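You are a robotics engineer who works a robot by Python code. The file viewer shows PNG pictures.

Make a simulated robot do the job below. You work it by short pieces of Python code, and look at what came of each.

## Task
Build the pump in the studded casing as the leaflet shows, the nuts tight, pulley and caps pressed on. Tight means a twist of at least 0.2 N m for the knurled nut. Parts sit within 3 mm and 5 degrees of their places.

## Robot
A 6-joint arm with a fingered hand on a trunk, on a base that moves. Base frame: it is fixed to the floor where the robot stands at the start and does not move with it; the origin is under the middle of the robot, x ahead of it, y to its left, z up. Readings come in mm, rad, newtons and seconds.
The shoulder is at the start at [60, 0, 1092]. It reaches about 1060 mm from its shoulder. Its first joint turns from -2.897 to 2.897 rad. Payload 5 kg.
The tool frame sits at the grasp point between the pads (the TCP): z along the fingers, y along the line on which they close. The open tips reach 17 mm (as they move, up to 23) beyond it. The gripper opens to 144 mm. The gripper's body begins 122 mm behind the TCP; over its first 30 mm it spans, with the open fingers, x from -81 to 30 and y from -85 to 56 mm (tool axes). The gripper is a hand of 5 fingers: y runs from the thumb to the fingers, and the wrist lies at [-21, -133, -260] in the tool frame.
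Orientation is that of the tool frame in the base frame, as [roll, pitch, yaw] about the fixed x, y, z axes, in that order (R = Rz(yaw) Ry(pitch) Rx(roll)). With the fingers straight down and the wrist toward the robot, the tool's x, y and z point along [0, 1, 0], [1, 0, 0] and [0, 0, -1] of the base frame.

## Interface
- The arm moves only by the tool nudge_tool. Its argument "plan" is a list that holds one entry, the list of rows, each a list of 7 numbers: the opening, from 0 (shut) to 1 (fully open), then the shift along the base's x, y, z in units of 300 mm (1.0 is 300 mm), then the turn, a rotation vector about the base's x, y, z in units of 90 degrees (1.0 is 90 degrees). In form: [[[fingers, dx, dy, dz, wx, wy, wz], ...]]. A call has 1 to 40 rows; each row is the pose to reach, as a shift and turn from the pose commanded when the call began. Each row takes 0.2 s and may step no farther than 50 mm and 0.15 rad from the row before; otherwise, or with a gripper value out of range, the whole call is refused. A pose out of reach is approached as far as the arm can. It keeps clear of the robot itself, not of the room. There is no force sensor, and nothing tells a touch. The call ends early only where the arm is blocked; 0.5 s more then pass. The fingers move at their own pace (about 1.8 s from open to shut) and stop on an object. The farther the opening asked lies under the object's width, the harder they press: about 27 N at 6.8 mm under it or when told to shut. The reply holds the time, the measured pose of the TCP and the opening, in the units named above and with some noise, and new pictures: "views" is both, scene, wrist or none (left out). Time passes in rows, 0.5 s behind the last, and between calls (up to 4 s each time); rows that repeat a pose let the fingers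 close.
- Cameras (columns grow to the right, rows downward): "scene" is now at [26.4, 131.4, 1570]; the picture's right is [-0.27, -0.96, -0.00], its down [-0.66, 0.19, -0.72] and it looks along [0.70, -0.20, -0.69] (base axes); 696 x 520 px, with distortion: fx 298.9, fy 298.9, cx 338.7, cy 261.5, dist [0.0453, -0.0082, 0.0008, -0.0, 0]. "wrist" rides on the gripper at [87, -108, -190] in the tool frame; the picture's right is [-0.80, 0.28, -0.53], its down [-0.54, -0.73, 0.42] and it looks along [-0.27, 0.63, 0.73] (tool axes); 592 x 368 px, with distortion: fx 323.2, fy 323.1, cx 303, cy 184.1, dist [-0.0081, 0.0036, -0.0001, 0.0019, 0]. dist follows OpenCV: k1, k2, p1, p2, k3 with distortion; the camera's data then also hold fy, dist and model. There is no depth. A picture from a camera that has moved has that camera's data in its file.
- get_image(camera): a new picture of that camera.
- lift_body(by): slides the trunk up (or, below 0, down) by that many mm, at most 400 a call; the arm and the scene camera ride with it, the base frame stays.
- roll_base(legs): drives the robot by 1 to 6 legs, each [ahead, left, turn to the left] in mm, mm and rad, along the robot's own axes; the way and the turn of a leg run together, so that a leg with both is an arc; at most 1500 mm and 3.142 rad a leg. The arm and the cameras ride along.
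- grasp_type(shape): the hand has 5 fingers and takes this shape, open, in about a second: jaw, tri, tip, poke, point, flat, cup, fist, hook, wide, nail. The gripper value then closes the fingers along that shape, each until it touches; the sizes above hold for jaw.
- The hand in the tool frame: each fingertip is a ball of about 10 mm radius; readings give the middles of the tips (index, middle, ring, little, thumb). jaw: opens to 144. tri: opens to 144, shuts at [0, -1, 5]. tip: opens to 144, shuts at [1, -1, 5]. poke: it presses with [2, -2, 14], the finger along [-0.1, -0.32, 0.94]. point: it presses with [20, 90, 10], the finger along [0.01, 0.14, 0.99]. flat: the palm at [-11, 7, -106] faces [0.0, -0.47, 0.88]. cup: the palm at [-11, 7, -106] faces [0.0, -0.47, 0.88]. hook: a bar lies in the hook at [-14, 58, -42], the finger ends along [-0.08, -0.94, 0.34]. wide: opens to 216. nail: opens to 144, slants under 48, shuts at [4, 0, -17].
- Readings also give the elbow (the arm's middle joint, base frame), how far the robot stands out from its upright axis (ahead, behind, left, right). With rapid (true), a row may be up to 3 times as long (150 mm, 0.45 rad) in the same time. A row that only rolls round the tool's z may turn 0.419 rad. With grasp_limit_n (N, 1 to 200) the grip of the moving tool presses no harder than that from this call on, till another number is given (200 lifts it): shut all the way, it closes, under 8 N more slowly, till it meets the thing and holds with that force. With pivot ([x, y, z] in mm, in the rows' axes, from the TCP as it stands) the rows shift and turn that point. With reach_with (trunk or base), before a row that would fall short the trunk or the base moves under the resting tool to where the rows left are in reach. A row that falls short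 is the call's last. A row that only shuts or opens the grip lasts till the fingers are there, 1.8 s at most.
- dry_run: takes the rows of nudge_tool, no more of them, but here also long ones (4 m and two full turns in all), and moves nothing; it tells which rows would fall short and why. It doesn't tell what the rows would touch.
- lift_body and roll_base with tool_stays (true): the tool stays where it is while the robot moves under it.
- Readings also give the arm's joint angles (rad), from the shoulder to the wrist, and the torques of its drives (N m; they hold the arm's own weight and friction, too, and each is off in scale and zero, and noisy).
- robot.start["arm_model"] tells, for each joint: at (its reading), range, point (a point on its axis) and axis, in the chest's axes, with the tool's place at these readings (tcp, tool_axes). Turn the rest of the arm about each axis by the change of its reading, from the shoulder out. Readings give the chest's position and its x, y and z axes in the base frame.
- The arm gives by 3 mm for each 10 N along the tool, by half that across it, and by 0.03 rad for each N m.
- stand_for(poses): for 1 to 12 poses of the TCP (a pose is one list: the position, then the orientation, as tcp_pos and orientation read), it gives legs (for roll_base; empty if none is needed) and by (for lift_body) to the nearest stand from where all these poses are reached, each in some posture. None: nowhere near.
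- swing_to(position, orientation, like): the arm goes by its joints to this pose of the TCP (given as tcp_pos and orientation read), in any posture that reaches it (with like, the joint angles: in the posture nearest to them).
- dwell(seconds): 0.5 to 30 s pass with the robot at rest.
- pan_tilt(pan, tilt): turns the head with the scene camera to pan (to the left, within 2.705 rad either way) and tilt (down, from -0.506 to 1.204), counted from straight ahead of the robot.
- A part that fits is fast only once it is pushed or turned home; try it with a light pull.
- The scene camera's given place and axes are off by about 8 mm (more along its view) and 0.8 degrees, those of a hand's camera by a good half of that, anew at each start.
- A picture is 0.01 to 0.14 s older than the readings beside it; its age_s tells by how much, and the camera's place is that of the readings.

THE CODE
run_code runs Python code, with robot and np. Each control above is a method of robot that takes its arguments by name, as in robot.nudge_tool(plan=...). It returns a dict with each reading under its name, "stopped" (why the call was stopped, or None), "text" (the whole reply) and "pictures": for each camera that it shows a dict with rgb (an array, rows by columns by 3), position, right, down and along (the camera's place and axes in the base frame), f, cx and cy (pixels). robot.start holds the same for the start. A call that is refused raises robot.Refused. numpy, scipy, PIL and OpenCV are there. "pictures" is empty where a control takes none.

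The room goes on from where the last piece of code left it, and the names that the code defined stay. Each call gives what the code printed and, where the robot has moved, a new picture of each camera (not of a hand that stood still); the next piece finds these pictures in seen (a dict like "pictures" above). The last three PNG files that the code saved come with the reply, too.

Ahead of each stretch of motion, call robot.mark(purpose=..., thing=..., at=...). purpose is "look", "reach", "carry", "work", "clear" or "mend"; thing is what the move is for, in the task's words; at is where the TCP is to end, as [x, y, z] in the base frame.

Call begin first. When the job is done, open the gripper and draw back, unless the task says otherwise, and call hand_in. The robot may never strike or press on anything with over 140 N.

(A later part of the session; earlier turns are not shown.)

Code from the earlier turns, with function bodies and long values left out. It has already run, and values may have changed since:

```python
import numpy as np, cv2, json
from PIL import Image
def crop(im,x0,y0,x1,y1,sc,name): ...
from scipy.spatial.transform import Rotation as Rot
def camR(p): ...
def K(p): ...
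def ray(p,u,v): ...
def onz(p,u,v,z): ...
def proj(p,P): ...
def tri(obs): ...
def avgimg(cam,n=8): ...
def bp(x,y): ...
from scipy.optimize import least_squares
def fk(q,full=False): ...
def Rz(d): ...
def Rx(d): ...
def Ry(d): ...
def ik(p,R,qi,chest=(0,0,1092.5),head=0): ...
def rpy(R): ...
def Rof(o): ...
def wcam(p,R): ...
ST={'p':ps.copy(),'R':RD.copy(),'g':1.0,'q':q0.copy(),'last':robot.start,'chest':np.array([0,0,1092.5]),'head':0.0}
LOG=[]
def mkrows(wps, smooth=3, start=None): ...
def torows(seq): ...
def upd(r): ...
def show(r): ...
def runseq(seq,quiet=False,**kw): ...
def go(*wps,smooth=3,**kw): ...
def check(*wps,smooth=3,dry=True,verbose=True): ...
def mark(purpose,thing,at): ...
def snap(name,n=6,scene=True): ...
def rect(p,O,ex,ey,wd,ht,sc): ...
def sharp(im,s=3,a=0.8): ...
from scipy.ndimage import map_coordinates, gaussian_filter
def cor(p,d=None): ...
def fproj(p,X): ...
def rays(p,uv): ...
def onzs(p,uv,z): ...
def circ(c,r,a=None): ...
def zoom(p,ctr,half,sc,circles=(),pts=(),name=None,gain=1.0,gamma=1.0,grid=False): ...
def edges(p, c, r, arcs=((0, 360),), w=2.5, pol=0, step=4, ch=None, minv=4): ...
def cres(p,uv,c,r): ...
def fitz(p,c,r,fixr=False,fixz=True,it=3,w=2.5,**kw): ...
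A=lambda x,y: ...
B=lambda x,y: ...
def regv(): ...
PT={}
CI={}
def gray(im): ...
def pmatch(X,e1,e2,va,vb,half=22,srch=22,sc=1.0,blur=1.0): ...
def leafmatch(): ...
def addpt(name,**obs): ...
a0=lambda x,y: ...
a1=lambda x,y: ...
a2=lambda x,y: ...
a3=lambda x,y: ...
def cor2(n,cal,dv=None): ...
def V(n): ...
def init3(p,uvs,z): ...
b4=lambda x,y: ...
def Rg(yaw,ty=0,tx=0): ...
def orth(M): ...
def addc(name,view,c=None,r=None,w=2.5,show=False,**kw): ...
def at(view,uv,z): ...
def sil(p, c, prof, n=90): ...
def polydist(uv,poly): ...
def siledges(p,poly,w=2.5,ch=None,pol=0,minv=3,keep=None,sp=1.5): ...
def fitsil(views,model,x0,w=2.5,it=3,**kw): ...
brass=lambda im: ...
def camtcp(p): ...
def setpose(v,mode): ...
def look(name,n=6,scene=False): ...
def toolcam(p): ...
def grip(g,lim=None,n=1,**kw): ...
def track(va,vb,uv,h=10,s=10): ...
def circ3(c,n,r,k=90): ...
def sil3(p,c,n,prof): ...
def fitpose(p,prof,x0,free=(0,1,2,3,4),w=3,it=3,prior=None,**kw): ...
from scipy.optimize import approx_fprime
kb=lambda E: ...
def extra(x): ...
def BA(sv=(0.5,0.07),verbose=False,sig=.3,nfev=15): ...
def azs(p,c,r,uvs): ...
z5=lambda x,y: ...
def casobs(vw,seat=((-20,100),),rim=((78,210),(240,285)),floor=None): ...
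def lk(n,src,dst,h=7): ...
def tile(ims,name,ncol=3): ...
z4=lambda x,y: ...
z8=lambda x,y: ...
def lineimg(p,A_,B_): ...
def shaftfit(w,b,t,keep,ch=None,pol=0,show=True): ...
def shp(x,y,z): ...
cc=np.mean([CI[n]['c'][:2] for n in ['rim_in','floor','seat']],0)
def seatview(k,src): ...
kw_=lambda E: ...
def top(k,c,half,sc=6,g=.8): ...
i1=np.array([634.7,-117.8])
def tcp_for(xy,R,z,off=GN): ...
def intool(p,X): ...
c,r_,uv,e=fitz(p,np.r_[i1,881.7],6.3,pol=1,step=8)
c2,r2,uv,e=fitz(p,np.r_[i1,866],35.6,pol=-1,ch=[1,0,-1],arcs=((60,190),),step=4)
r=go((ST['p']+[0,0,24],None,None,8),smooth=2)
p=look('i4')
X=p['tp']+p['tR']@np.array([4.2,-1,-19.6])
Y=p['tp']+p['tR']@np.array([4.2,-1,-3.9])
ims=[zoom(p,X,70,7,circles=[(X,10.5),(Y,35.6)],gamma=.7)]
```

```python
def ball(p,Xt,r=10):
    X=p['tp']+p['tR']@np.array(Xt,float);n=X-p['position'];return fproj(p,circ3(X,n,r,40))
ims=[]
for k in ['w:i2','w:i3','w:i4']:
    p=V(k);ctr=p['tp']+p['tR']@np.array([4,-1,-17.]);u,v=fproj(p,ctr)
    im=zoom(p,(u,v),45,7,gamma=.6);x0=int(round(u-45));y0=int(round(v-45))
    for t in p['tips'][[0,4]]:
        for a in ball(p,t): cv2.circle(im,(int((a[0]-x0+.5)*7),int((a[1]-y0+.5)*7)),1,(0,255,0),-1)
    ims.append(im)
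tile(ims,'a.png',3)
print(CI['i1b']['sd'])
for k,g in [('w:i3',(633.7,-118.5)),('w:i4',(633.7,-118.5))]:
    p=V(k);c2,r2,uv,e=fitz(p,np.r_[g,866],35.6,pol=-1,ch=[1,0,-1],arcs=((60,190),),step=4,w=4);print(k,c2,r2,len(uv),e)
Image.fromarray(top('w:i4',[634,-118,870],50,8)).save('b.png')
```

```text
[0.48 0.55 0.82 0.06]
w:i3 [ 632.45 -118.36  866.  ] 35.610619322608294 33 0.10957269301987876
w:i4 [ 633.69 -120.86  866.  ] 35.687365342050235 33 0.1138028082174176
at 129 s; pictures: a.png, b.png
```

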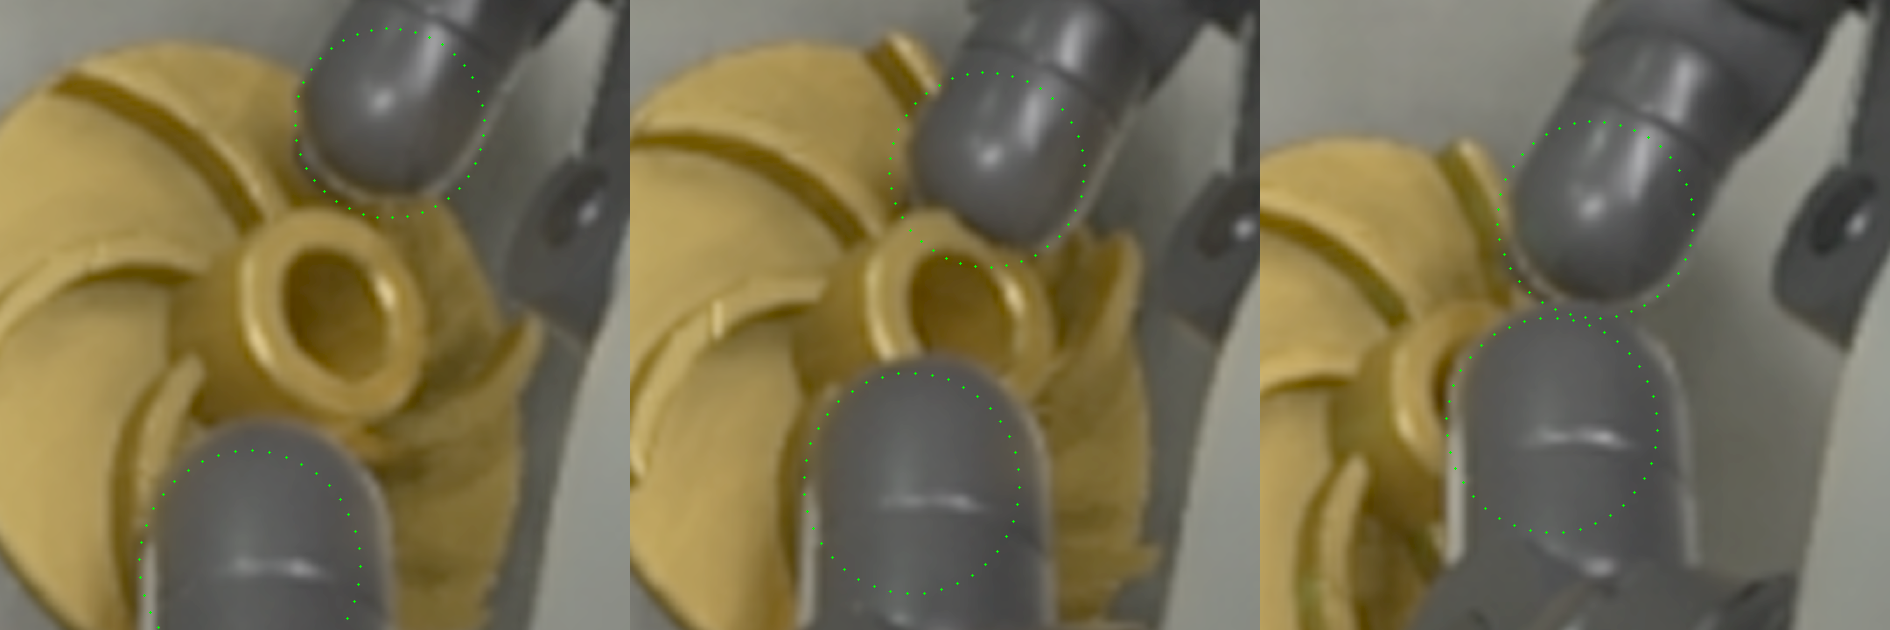

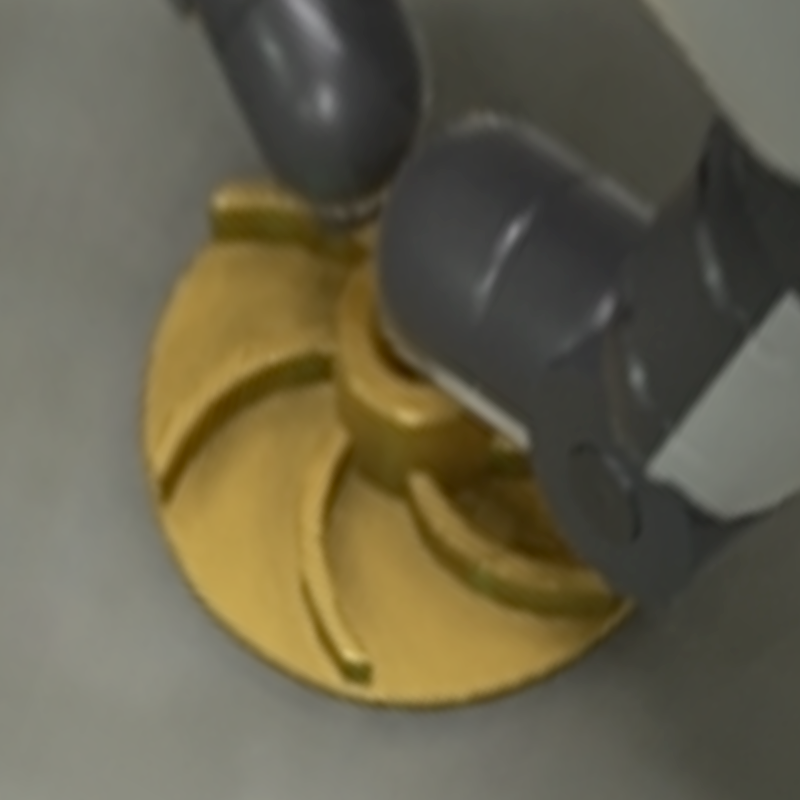

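```python
for r in LOG:
    t=np.array(r['fingertips'])
    print(r['time'],r['shape'],'z',r['tcp_pos'][2],'gap',r['finger_gap'],'I',t[0].tolist(),'T',t[4].tolist(),'d %.1f'%np.linalg.norm(t[0]-t[4]),'Mz',t[1][2],'tq2',r['joint torques'][1])
```

```text
4.0 jaw z 1084.7 gap 143.9 I [9.4, 81.1, 4.5] T [0.2, -83.2, 3.0] d 164.6 Mz 6.1 tq2 -28.84
8.1 tip z 1040.4 gap 47.1 I [0.9, 35.6, 6.0] T [-0.2, -35.7, 4.2] d 71.3 Mz -67.1 tq2 -26.05
10.6 tip z 931.4 gap 39.5 I [0.8, 27.9, 6.3] T [-0.1, -30.4, 3.6] d 58.4 Mz -67.1 tq2 -32.4
11.9 tip z 882.6 gap 28.9 I [-0.6, 25.5, 5.7] T [-0.3, -26.7, 3.5] d 52.2 Mz -67.1 tq2 -31.15
12.8 tip z 882.7 gap 17.5 I [-0.4, 20.6, 6.0] T [-0.5, -20.5, 5.4] d 41.1 Mz -67.1 tq2 -29.54
14.3 tip z 910.9 gap 0.1 I [1.6, 10.4, 5.5] T [0.2, -11.2, 3.5] d 21.7 Mz -66.8 tq2 -32.28
16.5 tip z 880.8 gap 33.7 I [0.4, 26.1, 6.2] T [-0.3, -28.2, 3.7] d 54.4 Mz -67.9 tq2 -29.78
17.4 tip z 893.6 gap 32.4 I [0.4, 26.1, 6.2] T [0.2, -27.1, 4.8] d 53.2 Mz -67.9 tq2 -32.05
21.0 nail z 893.6 gap 35.3 I [2.9, 27.2, -15.8] T [4.0, -28.3, -18.1] d 55.6 Mz -67.8 tq2 -32.51
23.3 nail z 861.8 gap 35.2 I [3.9, 26.6, -17.0] T [3.1, -29.1, -18.6] d 55.7 Mz -67.8 tq2 -30.66
24.0 nail z 861.4 gap 25.0 I [3.9, 21.4, -17.0] T [2.5, -22.9, -18.2] d 44.3 Mz -67.0 tq2 -30.13
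25.7 nail z 891.0 gap 3.7 I [5.1, 10.9, -16.2] T [2.8, -12.7, -18.1] d 23.8 Mz -68.3 tq2 -34.26
28.2 nail z 862.2 gap 31.3 I [2.6, 26.3, -17.7] T [2.7, -27.4, -18.2] d 53.7 Mz -67.1 tq2 -29.1
29.1 nail z 862.1 gap 21.0 I [3.8, 18.0, -16.9] T [2.7, -24.0, -18.2] d 42.0 Mz -67.1 tq2 -29.55
30.2 nail z 865.9 gap 15.4 I [4.5, 17.2, -16.2] T [2.5, -20.3, -18.8] d 37.6 Mz -82.3 tq2 -34.67
31.7 nail z 882.8 gap 15.4 I [4.5, 17.2, -16.2] T [2.5, -20.3, -18.8] d 37.6 Mz -83.0 tq2 -35.53
33.0 nail z 863.7 gap 16.3 I [4.5, 17.2, -16.2] T [3.3, -20.0, -18.8] d 37.3 Mz -83.0 tq2 -31.01
34.5 nail z 861.8 gap 37.1 I [3.5, 29.1, -15.6] T [3.4, -28.7, -18.5] d 57.9 Mz -68.2 tq2 -32.94
35.7 nail z 897.8 gap 39.5 I [2.7, 31.6, -15.9] T [2.4, -32.0, -16.6] d 63.6 Mz -67.7 tq2 -33.82
39.3 tip z 897.4 gap 26.6 I [0.6, 23.4, 6.0] T [-0.4, -25.1, 3.5] d 48.6 Mz -66.7 tq2 -34.61
40.6 tip z 887.0 gap 28.6 I [0.2, 24.9, 6.3] T [-0.3, -26.8, 5.0] d 51.7 Mz -66.4 tq2 -33.98
41.7 tip z 882.0 gap 29.9 I [0.2, 24.9, 6.3] T [-0.6, -27.1, 4.5] d 52.0 Mz -66.5 tq2 -31.73
43.2 tip z 883.0 gap 18.9 I [-0.1, 22.1, 6.3] T [-0.2, -19.8, 4.1] d 42.0 Mz -76.2 tq2 -30.65
45.1 tip z 901.7 gap 12.8 I [2.4, 8.3, 3.1] T [-0.5, -9.0, 1.5] d 17.6 Mz -82.6 tq2 -34.46
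48.7 nail z 901.7 gap 31.8 I [3.3, 24.7, -16.8] T [3.4, -26.5, -17.7] d 51.2 Mz -68.0 tq2 -34.31
50.5 nail z 861.9 gap 32.1 I [2.6, 24.3, -16.9] T [3.4, -26.5, -17.7] d 50.8 Mz -67.1 tq2 -31.34
52.0 nail z 861.3 gap 18.8 I [5.1, 14.8, -17.5] T [2.6, -24.1, -19.0] d 39.0 Mz -70.2 tq2 -32.03
53.9 nail z 891.7 gap 14.4 I [5.1, 14.8, -17.5] T [3.5, -22.1, -18.0] d 36.9 Mz -83.7 tq2 -34.98
56.2 nail z 881.9 gap 13.1 I [3.7, 14.9, -15.0] T [2.4, -21.9, -17.6] d 36.9 Mz -83.7 tq2 -30.1
58.5 nail z 912.7 gap 40.4 I [1.3, 31.5, -16.2] T [3.5, -33.5, -18.2] d 65.1 Mz -67.3 tq2 -34.53
62.0 tri z 882.8 gap 57.6 I [11.9, 38.4, 6.4] T [0.0, -40.1, 4.1] d 79.4 Mz 4.5 tq2 -34.63
63.9 tri z 883.2 gap 39.0 I [12.5, 28.4, 5.6] T [-0.2, -31.9, 4.5] d 61.6 Mz 4.7 tq2 -33.91
65.8 tri z 913.0 gap 38.9 I [12.5, 28.4, 5.6] T [-0.2, -31.9, 4.5] d 61.6 Mz 4.7 tq2 -35.25
69.6 tri z 1004.7 gap 39.9 I [12.2, 28.4, 4.5] T [-0.2, -31.9, 4.5] d 61.6 Mz 4.7 tq2 -25.34
71.1 tri z 964.1 gap 39.6 I [11.8, 28.2, 5.8] T [0.8, -34.0, 4.6] d 63.2 Mz 4.8 tq2 -22.49
71.9 tri z 968.6 gap 39.7 I [11.8, 28.2, 5.8] T [0.6, -33.1, 5.4] d 62.3 Mz 5.9 tq2 -25.23
72.1 tri z 968.4 gap 39.7 I [11.8, 28.2, 5.8] T [0.6, -33.1, 5.4] d 62.3 Mz 5.9 tq2 -25.28
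73.5 tri z 968.8 gap 48.4 I [12.3, 35.5, 5.4] T [-0.5, -37.0, 4.3] d 73.6 Mz 5.4 tq2 -24.96
74.7 tri z 1015.2 gap 48.5 I [12.3, 35.5, 5.4] T [-0.5, -37.0, 4.3] d 73.6 Mz 5.4 tq2 -24.91
78.4 tri z 970.3 gap 35.8 I [12.7, 27.4, 5.9] T [0.1, -28.0, 4.0] d 56.8 Mz 4.8 tq2 -26.22
80.9 tri z 970.3 gap 1.3 I [12.4, 6.3, 5.8] T [0.7, -13.0, 2.9] d 22.8 Mz 5.2 tq2 -26.31
82.7 tri z 1020.2 gap 1.3 I [12.4, 6.3, 5.8] T [0.7, -13.0, 2.9] d 22.8 Mz 5.2 tq2 -25.9
85.9 tri z 1038.8 gap 1.3 I [12.4, 6.3, 5.8] T [0.9, -12.9, 3.3] d 22.5 Mz 4.9 tq2 -20.28
87.1 tri z 1015.8 gap 1.3 I [12.4, 6.3, 5.8] T [0.9, -12.9, 3.3] d 22.5 Mz 4.9 tq2 -20.53
89.8 tri z 1004.0 gap 1.3 I [12.4, 6.3, 5.8] T [0.9, -12.9, 3.3] d 22.5 Mz 4.9 tq2 -20.95
91.4 tri z 1000.8 gap 1.3 I [12.4, 6.3, 5.8] T [0.9, -12.9, 3.3] d 22.5 Mz 4.9 tq2 -21.63
93.3 tri z 997.4 gap 1.5 I [12.4, 6.3, 5.8] T [0.5, -11.4, 2.4] d 21.6 Mz 4.9 tq2 -15.68
95.5 tri z 1001.1 gap 1.6 I [12.4, 6.3, 5.8] T [0.5, -11.4, 2.4] d 21.6 Mz 4.9 tq2 -21.6
97.8 tri z 988.8 gap 1.6 I [12.4, 6.3, 5.8] T [1.2, -12.7, 2.9] d 22.2 Mz 4.9 tq2 -21.64
99.2 tri z 984.7 gap 1.7 I [12.4, 6.3, 5.8] T [1.2, -12.7, 2.9] d 22.2 Mz 4.9 tq2 -19.01
101.2 tri z 1051.7 gap 37.5 I [11.7, 29.4, 6.1] T [0.0, -30.0, 4.1] d 60.6 Mz 6.0 tq2 -20.07
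104.9 tri z 884.6 gap 37.6 I [11.7, 29.4, 6.1] T [0.0, -30.0, 4.1] d 60.6 Mz 6.0 tq2 -23.14
105.9 tri z 884.9 gap 20.1 I [12.3, 19.9, 5.8] T [-0.3, -22.6, 4.5] d 44.3 Mz 5.9 tq2 -24.15
107.6 tri z 911.3 gap 14.1 I [11.9, 13.5, 5.6] T [0.5, -18.3, 2.7] d 33.9 Mz 5.4 tq2 -25.39
110.7 nail z 895.1 gap 44.2 I [1.8, 29.0, -15.2] T [2.7, -33.1, -17.0] d 62.1 Mz -66.4 tq2 -25.89
112.4 nail z 860.0 gap 39.0 I [3.2, 29.2, -17.8] T [2.0, -30.4, -18.3] d 59.6 Mz -66.4 tq2 -22.26
113.1 nail z 859.9 gap 29.6 I [2.4, 23.8, -16.6] T [2.9, -25.6, -17.8] d 49.4 Mz -66.4 tq2 -22.05
114.5 nail z 888.6 gap 18.5 I [3.8, 18.5, -16.6] T [3.4, -22.9, -18.1] d 41.4 Mz -77.4 tq2 -25.87
118.1 nail z 1022.4 gap 18.0 I [3.8, 18.5, -16.6] T [2.7, -23.6, -17.5] d 42.1 Mz -77.4 tq2 -24.11
120.1 nail z 991.2 gap 18.0 I [3.8, 18.5, -16.6] T [2.7, -23.6, -17.5] d 42.1 Mz -77.4 tq2 -24.51
122.4 nail z 1041.9 gap 41.1 I [2.0, 30.6, -16.2] T [1.8, -33.5, -17.8] d 64.1 Mz -66.7 tq2 -23.7
125.2 nail z 915.2 gap 35.5 I [2.3, 27.6, -15.9] T [2.0, -28.8, -18.3] d 56.5 Mz -66.9 tq2 -23.0
126.9 nail z 862.5 gap 29.7 I [2.5, 25.2, -16.3] T [3.6, -28.0, -17.8] d 53.2 Mz -66.9 tq2 -23.12
128.0 nail z 860.5 gap 18.3 I [5.0, 16.8, -17.3] T [3.3, -19.6, -18.5] d 36.5 Mz -74.8 tq2 -24.67
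129.5 nail z 884.9 gap 1.4 I [4.6, 11.5, -15.2] T [3.6, -13.2, -17.6] d 24.8 Mz -69.5 tq2 -23.81
at 129 s; pictures: none, as the robot has not moved
```

```python
print({n:list(PT[n]['obs']) for n in ['boltFL','boltFR','boltBR','blue','bearing','nutM','ear','studF']})
for n in ['boltFR','boltBR','blue','ear']:
    if 'w:i1' in PT[n]['obs']:
        lk(n,'w:i1','w:i4'); 
        if 'w:i4' in PT[n]['obs']:
            lk(n,'w:i4','w:i2'); lk(n,'w:i4','w:i3')
print()
ims=[]
for k in ['w:i1','w:i2','w:i3','w:i4']:
    p=V(k)
    for n in ['boltFR','boltBR','blue','bearing']:
        ims.append(zoom(p,PT[n]['X'],20,8,pts=[PT[n]['X']]+([PT[n]['obs'][k]] if k in PT[n]['obs'] else [])))
tile(ims,'a.png',4)
```

```text
{'boltFL': ['s:0', 'w:cas1', 'w:bush27', 'w:bush29', 'w:bush30', 'w:sh4', 'w:sh5', 'w:sh6', 'w:sh8', 'w:sh7', 'w:sh9', 'w:sh10', 'w:sh12'], 'boltFR': ['w:0', 's:0', 'w:sh4'], 'boltBR': ['w:0', 's:0'], 'blue': ['s:0', 'w:0'], 'bearing': ['w:0', 's:0', 'w:bush27'], 'nutM': ['w:0', 's:0', 'w:bush27', 'w:bush29', 'w:bush30'], 'ear': ['w:0', 's:0', 'w:cas1', 'w:bush27', 'w:bush29', 'w:bush30'], 'studF': ['w:sh4', 'w:bush30', 'w:bush27', 'w:sh5', 'w:sh6', 'w:sh8', 'w:sh7', 'w:sh9', 'w:sh10', 'w:sh12']}
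at 129 s; pictures: a.png
```

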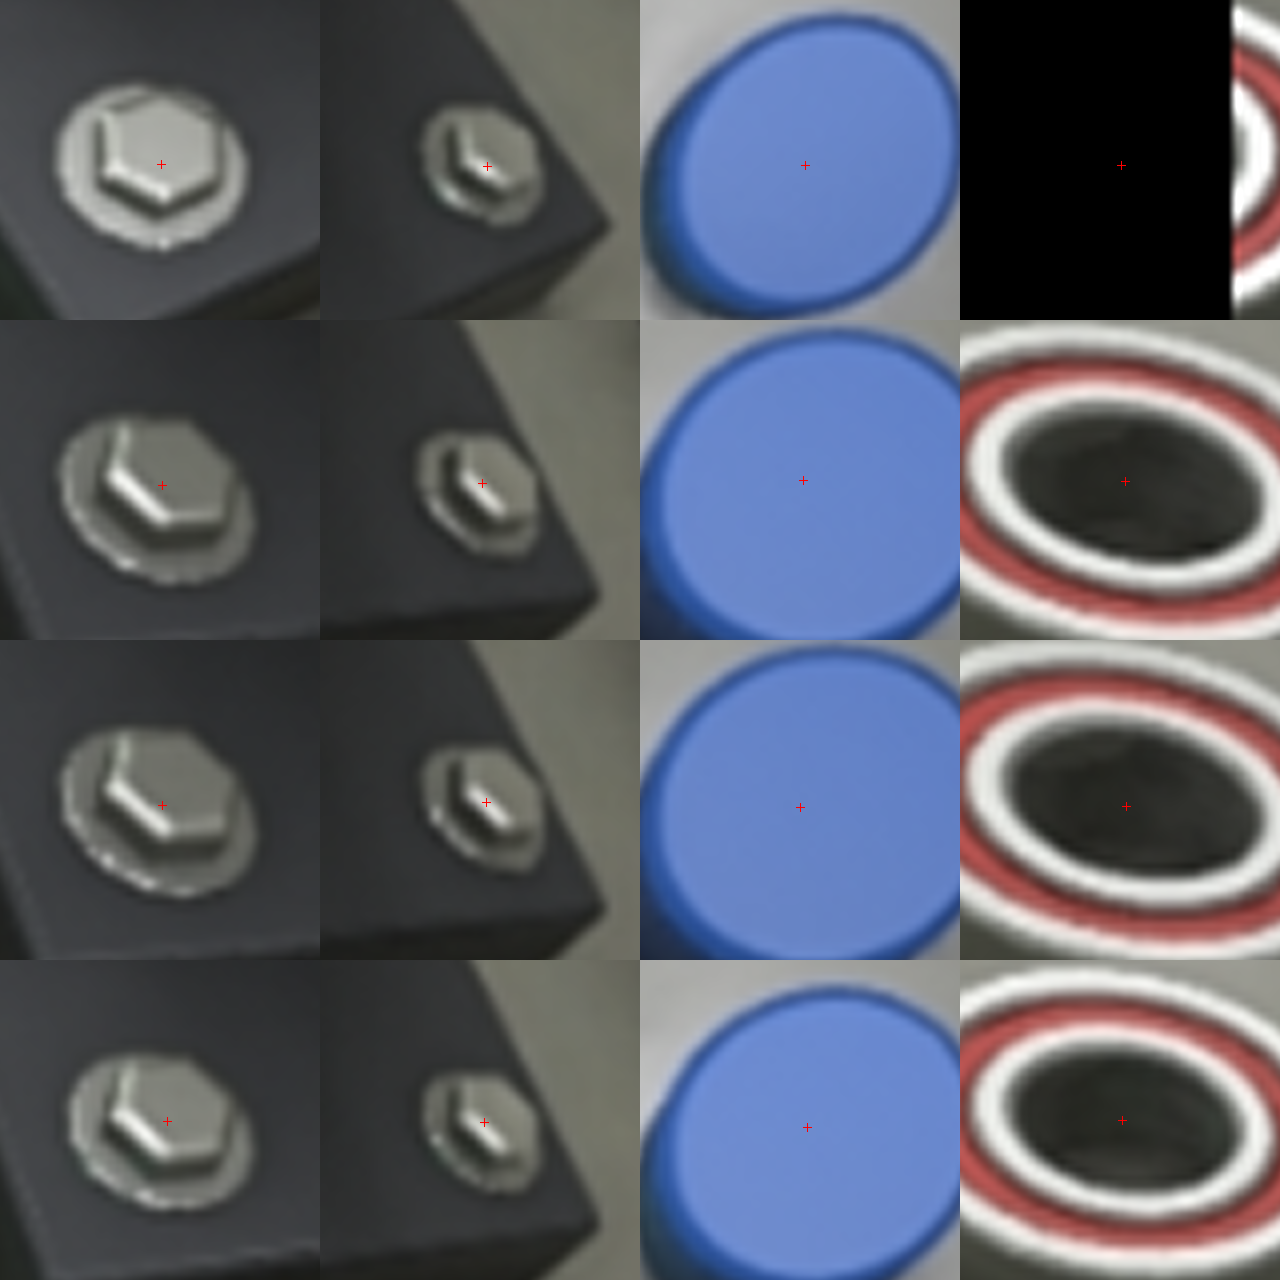

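```python
vs=['w:i1','w:i2','w:i3','w:i4']
for k in vs:
    addc('blueT',k,c=np.array([532,-89,878.]) if 'blueT' not in CI else None,r=10.5 if 'blueT' not in CI else None,w=4,pol=1,ch=[1,0,-1],arcs=((-100,60),),step=5)
    addc('bFR',k,c=PT['boltFR']['X']-[0,0,2] if 'bFR' not in CI else None,r=9 if 'bFR' not in CI else None,w=3,pol=-1,arcs=((60,300),),step=8)
for k in vs[1:]:
    addc('brg_in',k,c=np.array([522.7,38.1,874]) if 'brg_in' not in CI else None,r=9.5 if 'brg_in' not in CI else None,w=4,pol=1,ch=[1,-1,0],step=6)
addc('i1b','w:i2',pol=1,step=8)
for k in vs[:2]: addc('i1p',k,c=np.r_[634,-118,866.] if 'i1p' not in CI else None,r=35.6,pol=-1,ch=[1,0,-1],arcs=((50,150),),step=3)
BA(verbose=['blueT','bFR','brg_in','i1b','i1p'])
ims=[]
for k in vs[1:]:
    p=V(k)
    for n in ['blueT','bFR','brg_in','i1b']:
        ims.append(zoom(p,CI[n]['c'],32,6,circles=[(CI[n]['c'],CI[n]['r'])]))
tile(ims,'a.png',4)
```

```text
blueT w:i1 [532.37 -89.23 878.  ] 10.27 32 0.01
bFR w:i1 [600.56 -18.12 882.02] 7.96 30 0.11
blueT w:i2 [532.35 -89.93 878.  ] 10.41 32 0.06
bFR w:i2 [600.47 -19.11 882.02] 7.96 30 0.11
blueT w:i3 [532.7  -89.41 878.  ] 10.43 32 0.06
bFR w:i3 [600.99 -18.43 882.02] 8.02 30 0.12
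blueT w:i4 [532.04 -89.84 878.  ] 10.44 32 0.02
bFR w:i4 [600.23 -18.92 882.02] 7.89 30 0.11
brg_in w:i2 [523.7   36.47 874.  ] 8.97 60 0.12
brg_in w:i3 [523.97  37.19 874.  ] 8.98 60 0.1
brg_in w:i4 [523.49  36.85 874.  ] 8.97 60 0.12
i1b w:i2 [ 634.07 -118.51  881.28] 6.51 45 0.14
i1p w:i1 [ 634.04 -118.19  866.  ] 36.05 34 0.06
i1p w:i2 [ 633.47 -119.49  866.  ] 36.18 34 0.11
cost 320.0 3080 w [-4.34  4.48 -6.36  0.38 -0.16 -0.06] [0.38 0.35 0.5  0.05 0.05 0.04] cam in tool [  90.51 -116.79 -189.69] 
s [ 6.19 -5.27 16.55  0.13 -0.36 -0.18]
i1b [ 634.9  -118.27  880.68] 6.57 [0.43 0.38 0.68 0.05] [0.21, 0.1, 0.1, 0.13, 0.18]
blueT [532.23 -89.6  878.79] 10.36 [0.43 0.36 1.16 0.09] [0.09, 0.06, 0.06, 0.07]
bFR [600.29 -18.82 882.58] 7.96 [0.56 0.47 0.99 0.05] [0.11, 0.09, 0.13, 0.1]
brg_in [524.02  38.39 872.46] 9.06 [0.55 1.8  2.31 0.11] [0.09, 0.11, 0.13]
i1p [ 634.81 -118.91  864.6 ] 36.3 [0.75 0.58 1.13 0.42] [0.06, 0.11]
at 129 s; pictures: a.png
```

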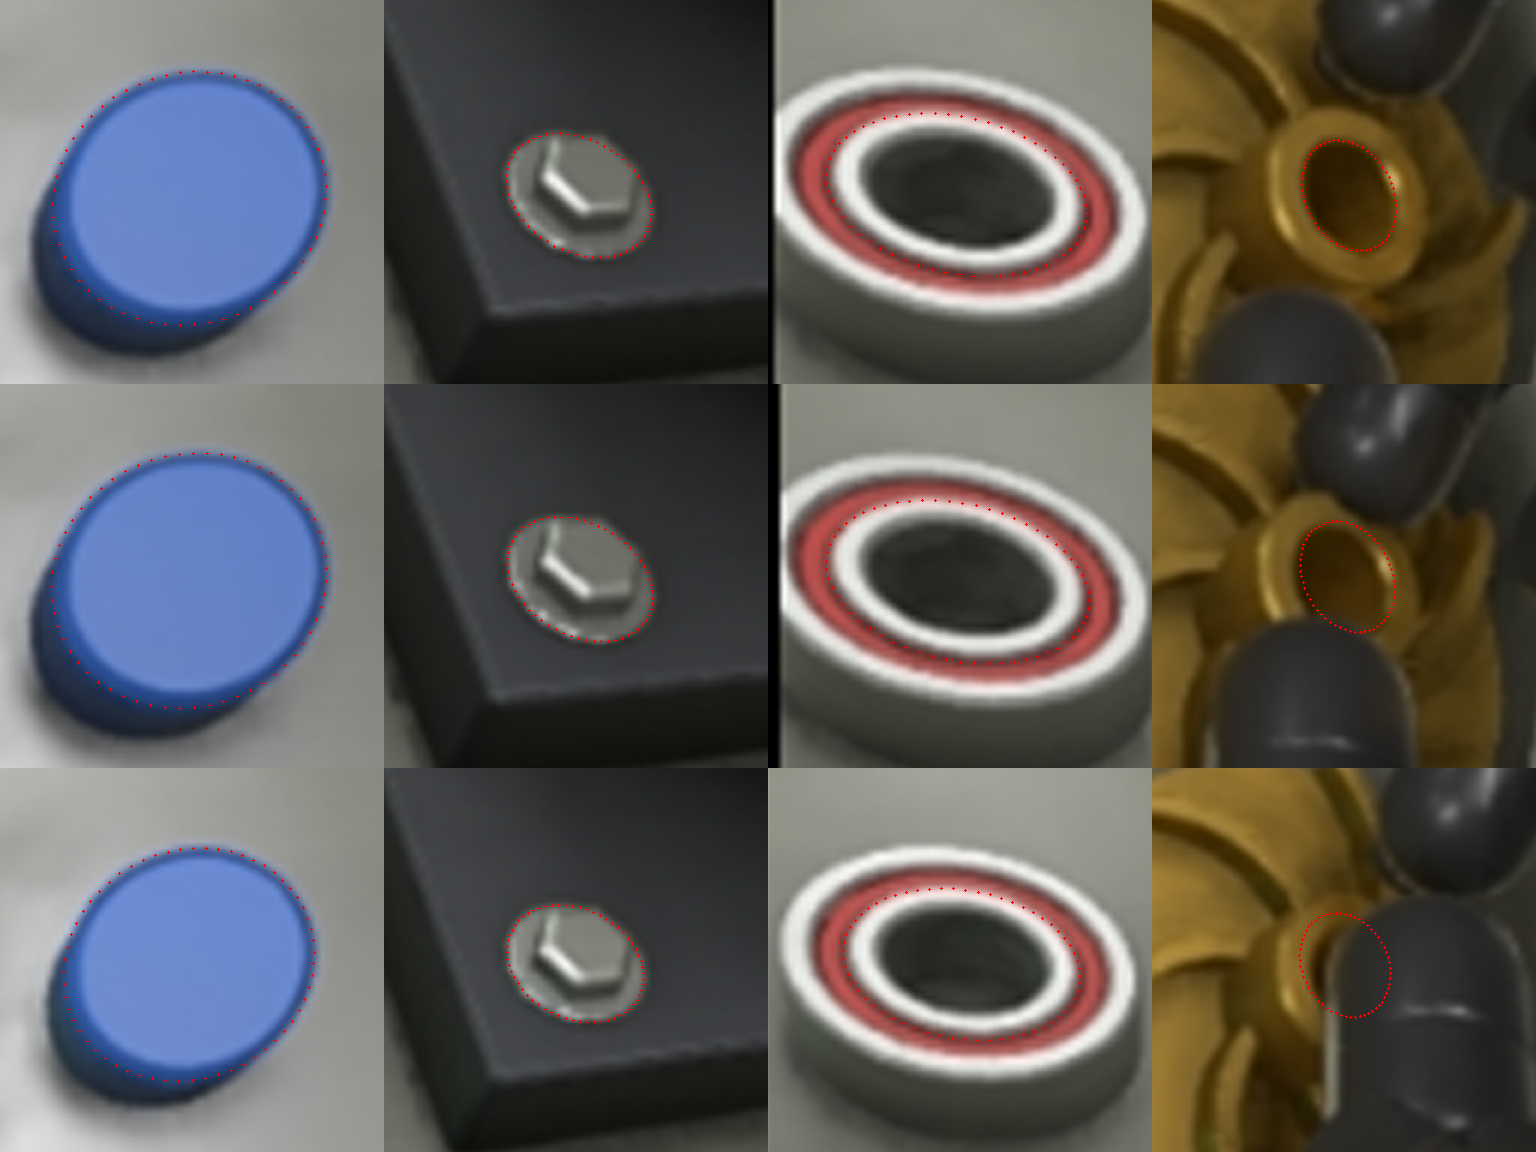

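```python
p=V('w:i4');c2,r2,uv,e=fitz(p,np.r_[634.5,-120.5,864.6],36.3,fixr=True,pol=-1,ch=[1,0,-1],arcs=((50,150),),step=3,w=3)
i1=c2[:2]+(CI['i1b']['c']-CI['i1p']['c'])[:2]; print(c2,i1)
Ri=Rg(37); pg=tcp_for(i1,Ri,858.3,off=(3.8,-1.0,0))+[0,0.3,0]; print(pg)
mark('mend','impeller',pg)
r=go((pg+[0,0,24],Ri,0.205,5),(None,None,None),(pg+[0,0,5],None,None,7),(pg,None,None,2.5),smooth=1)
p=look('i5')
c,r_,uv,e=fitz(p,np.r_[i1,880.7],6.5,pol=1,step=8);print('bore',c,r_,len(uv),e,intool(p,c))
Image.fromarray(zoom(p,np.r_[i1,875],70,7,circles=[(np.r_[i1,880.7],10.5),(np.r_[i1,864.6],36.3)],gamma=.7)).save('a.png')
```

```text
[ 635.1  -120.97  864.6 ] [ 635.19 -120.33]
[ 638.28 -123.07  858.3 ]
t 131.4 stop None tcp [ 639.  -123.2  862.4] err [ 0.72 -0.13  4.1 ] rerr [ 0.27  0.02 -0.2 ] gap 29.5 q [ 0.43  0.52  0.    1.82  0.75  0.82 -2.01] tq [  1.06 -21.56   0.33  -9.13   0.67   0.14  -0.15]
i5 given-cmd [-0.65  0.15  4.24] meas-cmd [ 0.72 -0.13  4.1 ] tips [[3.7, 24.6, -16.7], [3.0, -26.2, -18.1]]
bore [ 633.43 -120.5   880.7 ] 6.500598173556393 45 0.22700809811569828 [  5.11  -2.39 -19.24]
at 131 s; pictures: scene, wrist, a.png
```

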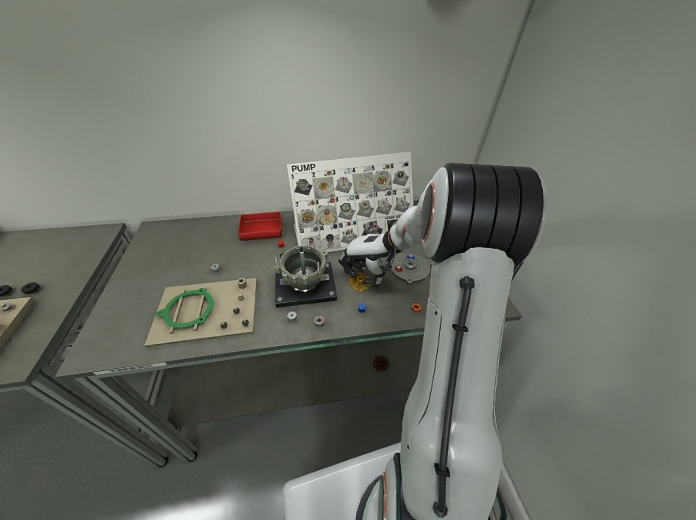

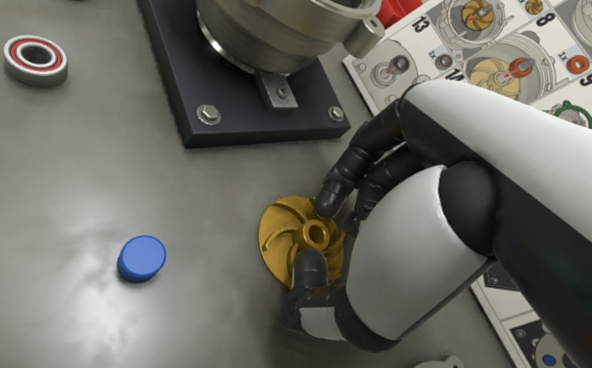

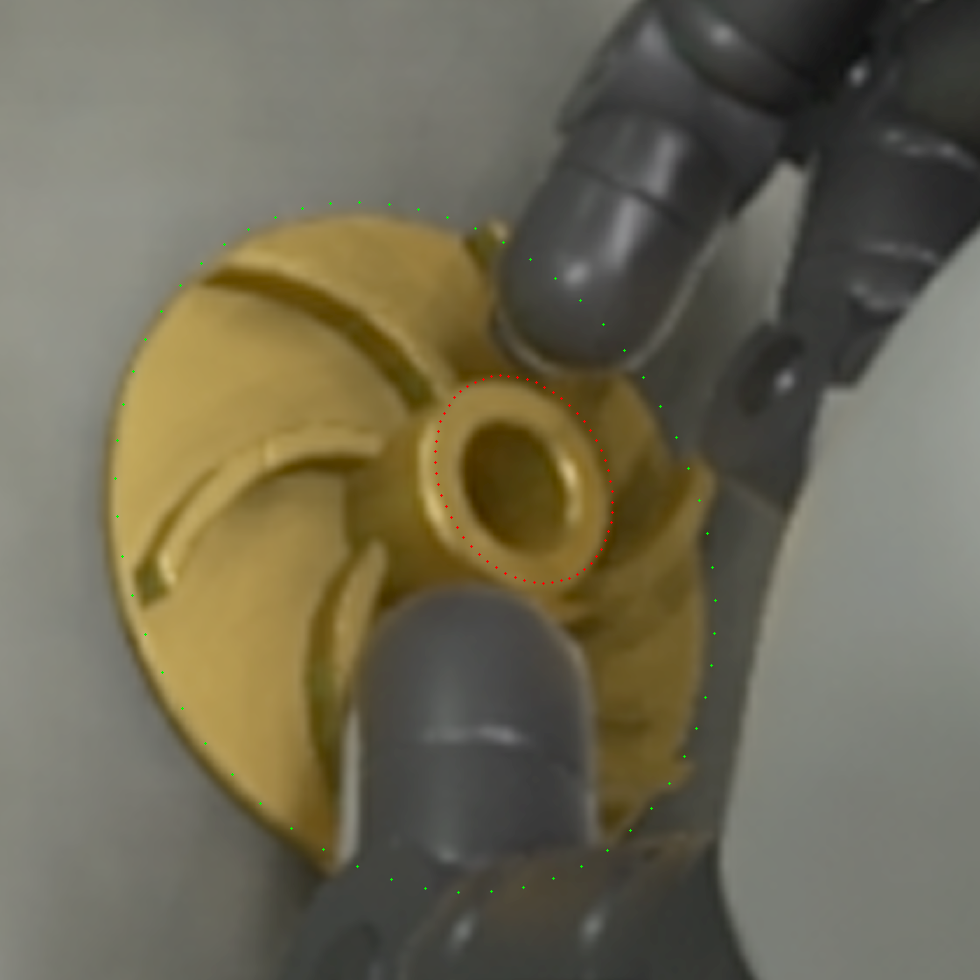

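```python
p1=ST['p']+Ri@np.array([0.7,-0.8,0]); p1[2]=860.8
r=runseq([(p1,Ri,0.0)]*7,grasp_limit_n=25)
print(r['fingertips'])
p=look('i6')
Image.fromarray(zoom(p,np.r_[i1,875],70,7,circles=[(np.r_[i1,880.7],10.5),(np.r_[i1,864.6],36.3)],gamma=.7)).save('a.png')
```

```text
t 133.3 stop None tcp [ 637.5 -122.6  861.1] err [0.28 0.39 0.3 ] rerr [ 0.2   0.11 -0.2 ] gap 15.8 q [ 0.43  0.52  0.    1.83  0.75  0.82 -2.01] tq [ -0.03 -23.19   0.47 -10.59   1.38   1.18   0.02]
[[5.0, 15.5, -17.2], [-11.7, -5.0, -80.1], [-35.2, -8.0, -89.5], [-50.7, -9.2, -98.6], [2.8, -19.9, -18.7]]
i6 given-cmd [-0.28  0.33  1.51] meas-cmd [0.28 0.39 0.3 ] tips [[5.0, 15.5, -17.2], [2.8, -19.9, -18.7]]
at 133 s; pictures: scene, wrist, a.png
```

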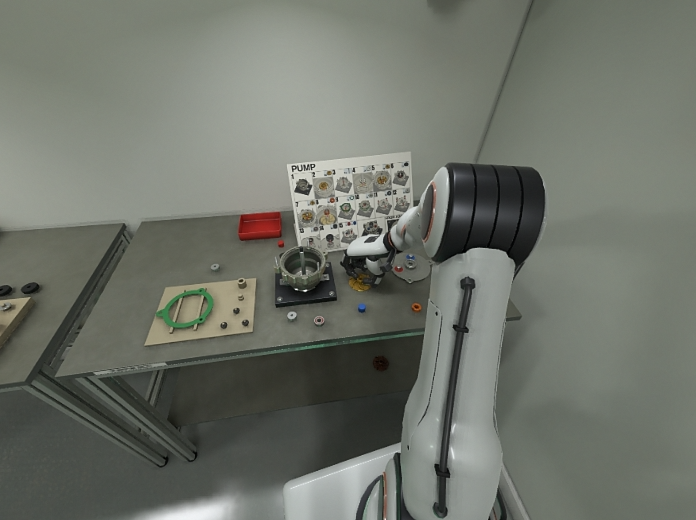

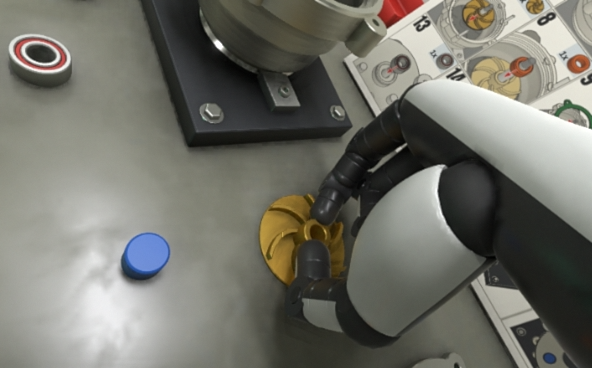

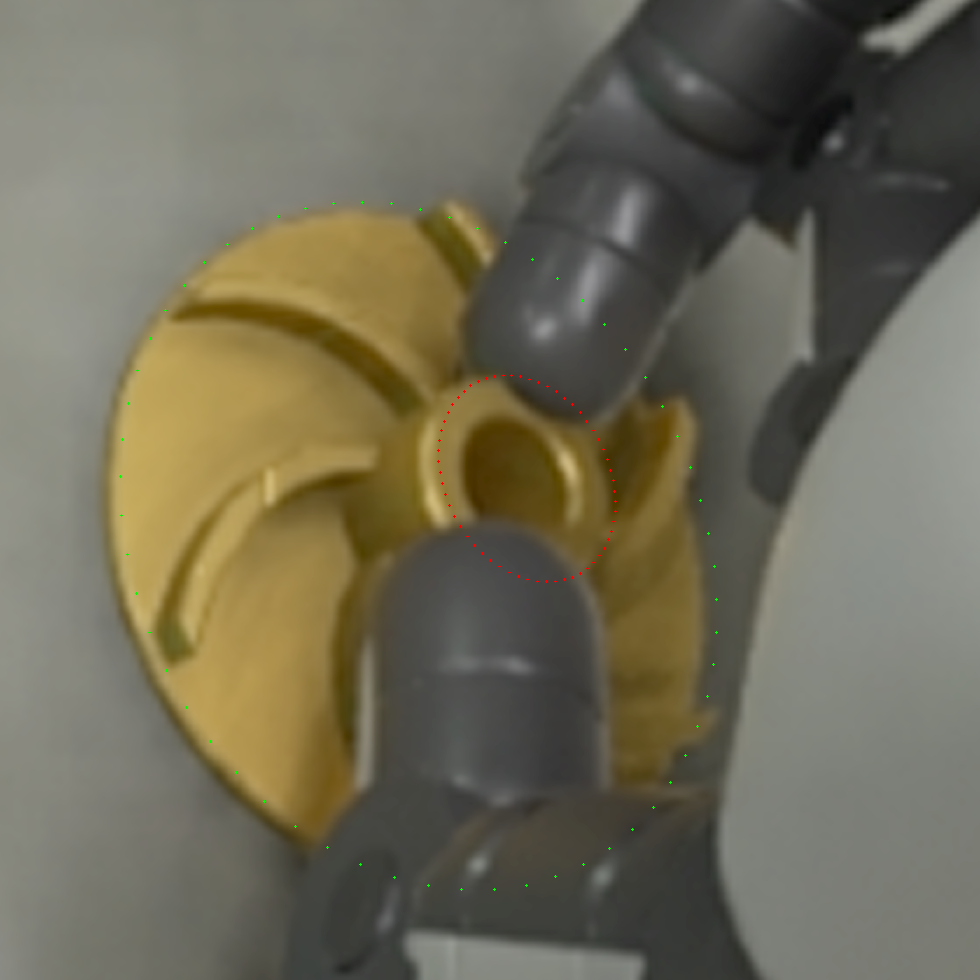

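```python
mark('carry','impeller',[cc[0],cc[1],988])
r=go((ST['p']+[0,0,4],None,None,2),(ST['p']+[0,0,12],None,None,4),smooth=1)
print(r['fingertips'])
p=look('i7')
X=p['tp']+p['tR']@np.array([4.5,-2,-19.4]);Y=p['tp']+p['tR']@np.array([4.5,-2,-3.4])
Image.fromarray(zoom(p,X,70,7,circles=[(X,10.5),(Y,36.3)],gamma=.7)).save('a.png')
```

```text
t 134.6 stop None tcp [ 636.9 -122.2  873.2] err [-0.32  0.79  0.4 ] rerr [ 0.15  0.08 -0.09] gap 14.4 q [ 0.43  0.5   0.    1.82  0.72  0.83 -1.99] tq [  0.57 -25.42   0.54 -11.76   1.94   1.29   0.01]
[[5.8, 16.2, -16.4], [-12.2, -2.6, -82.9], [-34.8, -6.5, -93.3], [-51.7, -8.6, -100.3], [3.0, -20.2, -17.8]]
i7 given-cmd [-0.29 -0.24 -0.05] meas-cmd [-0.32  0.79  0.4 ] tips [[5.8, 16.2, -16.4], [3.0, -20.2, -17.8]]
at 135 s; pictures: scene, wrist, a.png
```

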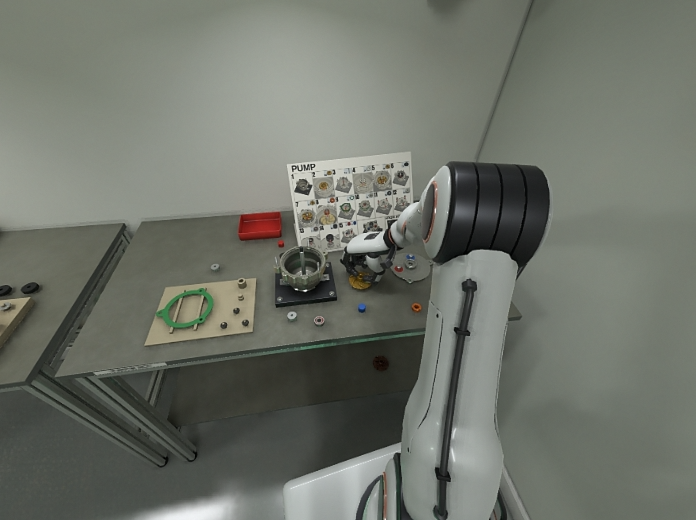

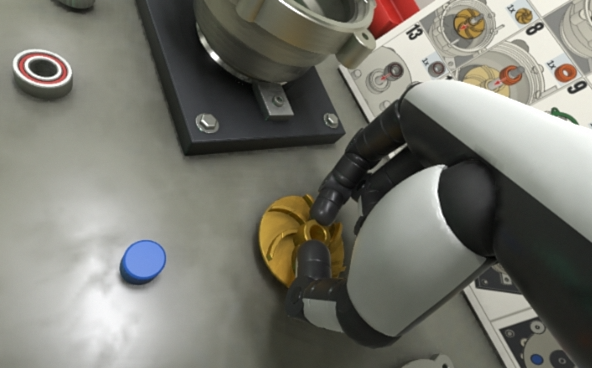

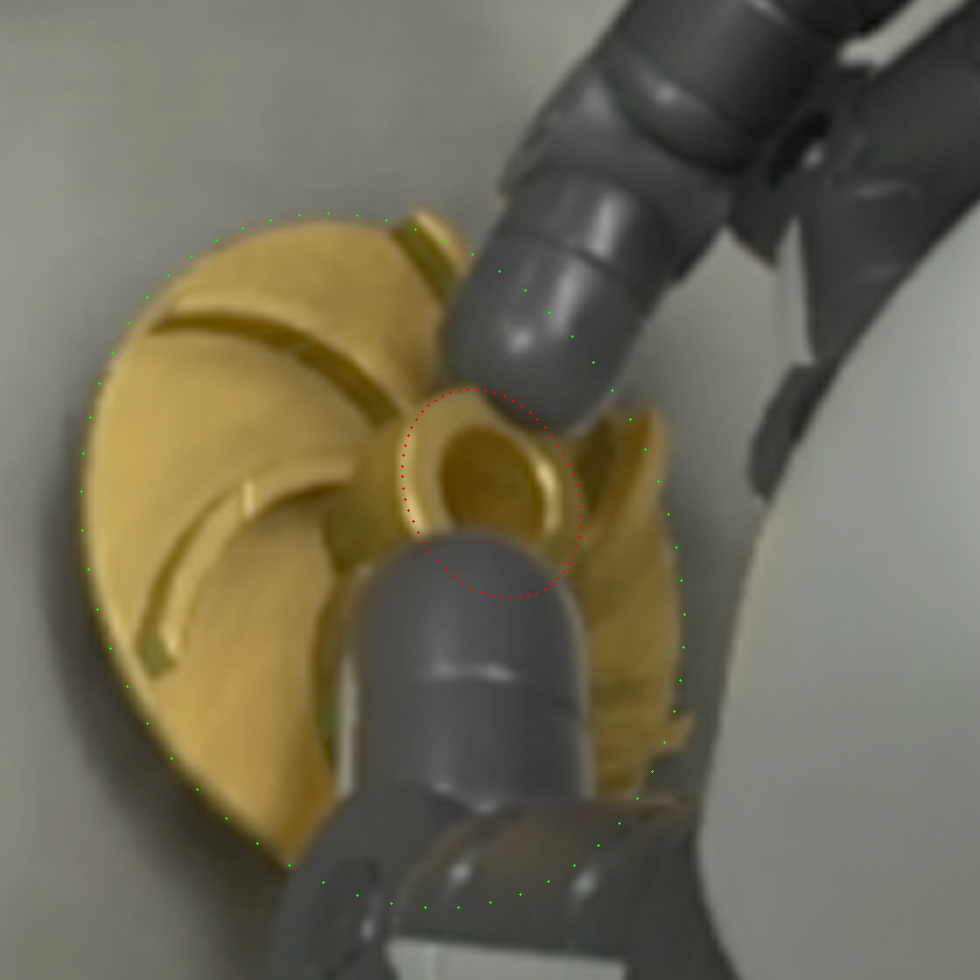

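```python
def axis_of(x): 
    n=np.array([np.tan(np.radians(x[3])),np.tan(np.radians(x[4])),1]);return n/np.linalg.norm(n)
def circn(c,n,r,a):
    Rr=Rot.align_vectors([n],[[0,0,1]])[0].as_matrix()
    return np.array(c)+r*np.c_[np.cos(a),np.sin(a),0*a]@Rr.T
def edgesn(p,c,n,r,arcs=((0,360),),w=2.5,pol=0,step=4,ch=None,minv=4):
    a=np.radians(np.concatenate([np.arange(a0,a1,step) for a0,a1 in arcs]))
    uv=fproj(p,circn(c,n,r,a));t=fproj(p,circn(c,n,r,a+.01))-uv;nn=np.c_[t[:,1],-t[:,0]];nn/=np.linalg.norm(nn,axis=1)[:,None]
    nn*=np.sign(((fproj(p,circn(c,n,r+1,a))-uv)*nn).sum(1))[:,None]
    s=np.arange(-w-1,w+1.01,.125);XY=uv[:,None]+nn[:,None]*s[None,:,None];im=p['rgb'].astype(float)
    chans=[im[...,k] for k in range(3)] if (pol==0 and ch is None) else [ch(im) if callable(ch) else im@np.array(ch if ch is not None else [.3,.59,.11])]
    g=np.array([np.gradient(gaussian_filter(map_coordinates(I,[XY[...,1],XY[...,0]],order=3,mode='nearest'),(0,3)),.125,axis=1) for I in chans])
    g=np.sqrt((g**2).mean(0)) if pol==0 else g[0]*pol
    g=g[:,8:-8];s=s[8:-8];k=g.argmax(1);v=g.max(1);H,Wd=im.shape[:2]
    ok=(k>0)&(k<len(s)-1)&(v>minv)&(uv[:,0]>3)&(uv[:,0]<Wd-4)&(uv[:,1]>3)&(uv[:,1]<H-4)
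    return (uv+nn*s[k][:,None])[ok]
AA=np.linspace(0,2*np.pi,120,endpoint=False)
def fitrings(p,rings,x0,free=(0,1,2,3,4),w=3,it=3,prior=None,sc=7,half=70,gamma=.7):
    # rings: list of (r,h,edge kwargs); x=(cx,cy,cz,tilt_x,tilt_y)
    x=np.array(x0,float);free=list(free)
    def m(y): z=x.copy();z[free]=y;return z
    for i in range(it):
        n=axis_of(x);E=[edgesn(p,x[:3]+h*n,n,r,w=w if i==0 else 1.5,**k) for r,h,k in rings]
        def fn(y):
            z=m(y);n=axis_of(z)
            return np.concatenate([polydist(e,fproj(p,circn(z[:3]+h*n,n,r,AA))) for e,(r,h,k) in zip(E,rings) if len(e)]+([prior(z)] if prior else []))
        s=least_squares(fn,x[free],loss='cauchy',f_scale=.3,jac=lambda y:approx_fprime(y,fn,1e-3));x=m(s.x)
    n=axis_of(x);print('pose',x,'tool',intool(p,x[:3]),'n',[len(e) for e in E],'med',round(np.median(np.abs(s.fun)),2))
    u,v=fproj(p,x[:3]);im=zoom(p,(u,v),half,sc,gamma=gamma);x0_=int(round(u-half));y0_=int(round(v-half))
    T=lambda a:(int((a[0]-x0_+.5)*sc),int((a[1]-y0_+.5)*sc))
    for (r,h,k),e in zip(rings,E):
        for a in fproj(p,circn(x[:3]+h*n,n,r,AA[::2])): cv2.circle(im,T(a),1,(255,0,0),-1)
        for a in e: cv2.circle(im,T(a),1,(0,255,0),-1)
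    return x,im
def imprings(yaw):
    d=yaw-37
    return [(6.55,0,dict(pol=1,step=8,arcs=((d-75,d+150),))),(36.2,-15.9,dict(pol=-1,ch=[1,0,-1],arcs=((d+58,d+185),(d-75,d-35)),step=3))]
ims=[]
for k in ['w:i6','w:i7']:
    p=V(k);X=p['tp']+p['tR']@np.array([4.5,-2,-19.4])
    x,im=fitrings(p,imprings(37),np.r_[X,0,0],sc=6);ims.append(im)
tile(ims,'a.png',2)
```

```text
pose [ 634.8  -120.1   878.66    0.26    0.57] tool [  3.62  -0.38 -17.26] n [28, 56] med 0.14
pose [ 634.03 -120.26  890.41    1.09    0.76] tool [  3.77  -0.89 -17.43] n [29, 55] med 0.14
at 135 s; pictures: a.png
```

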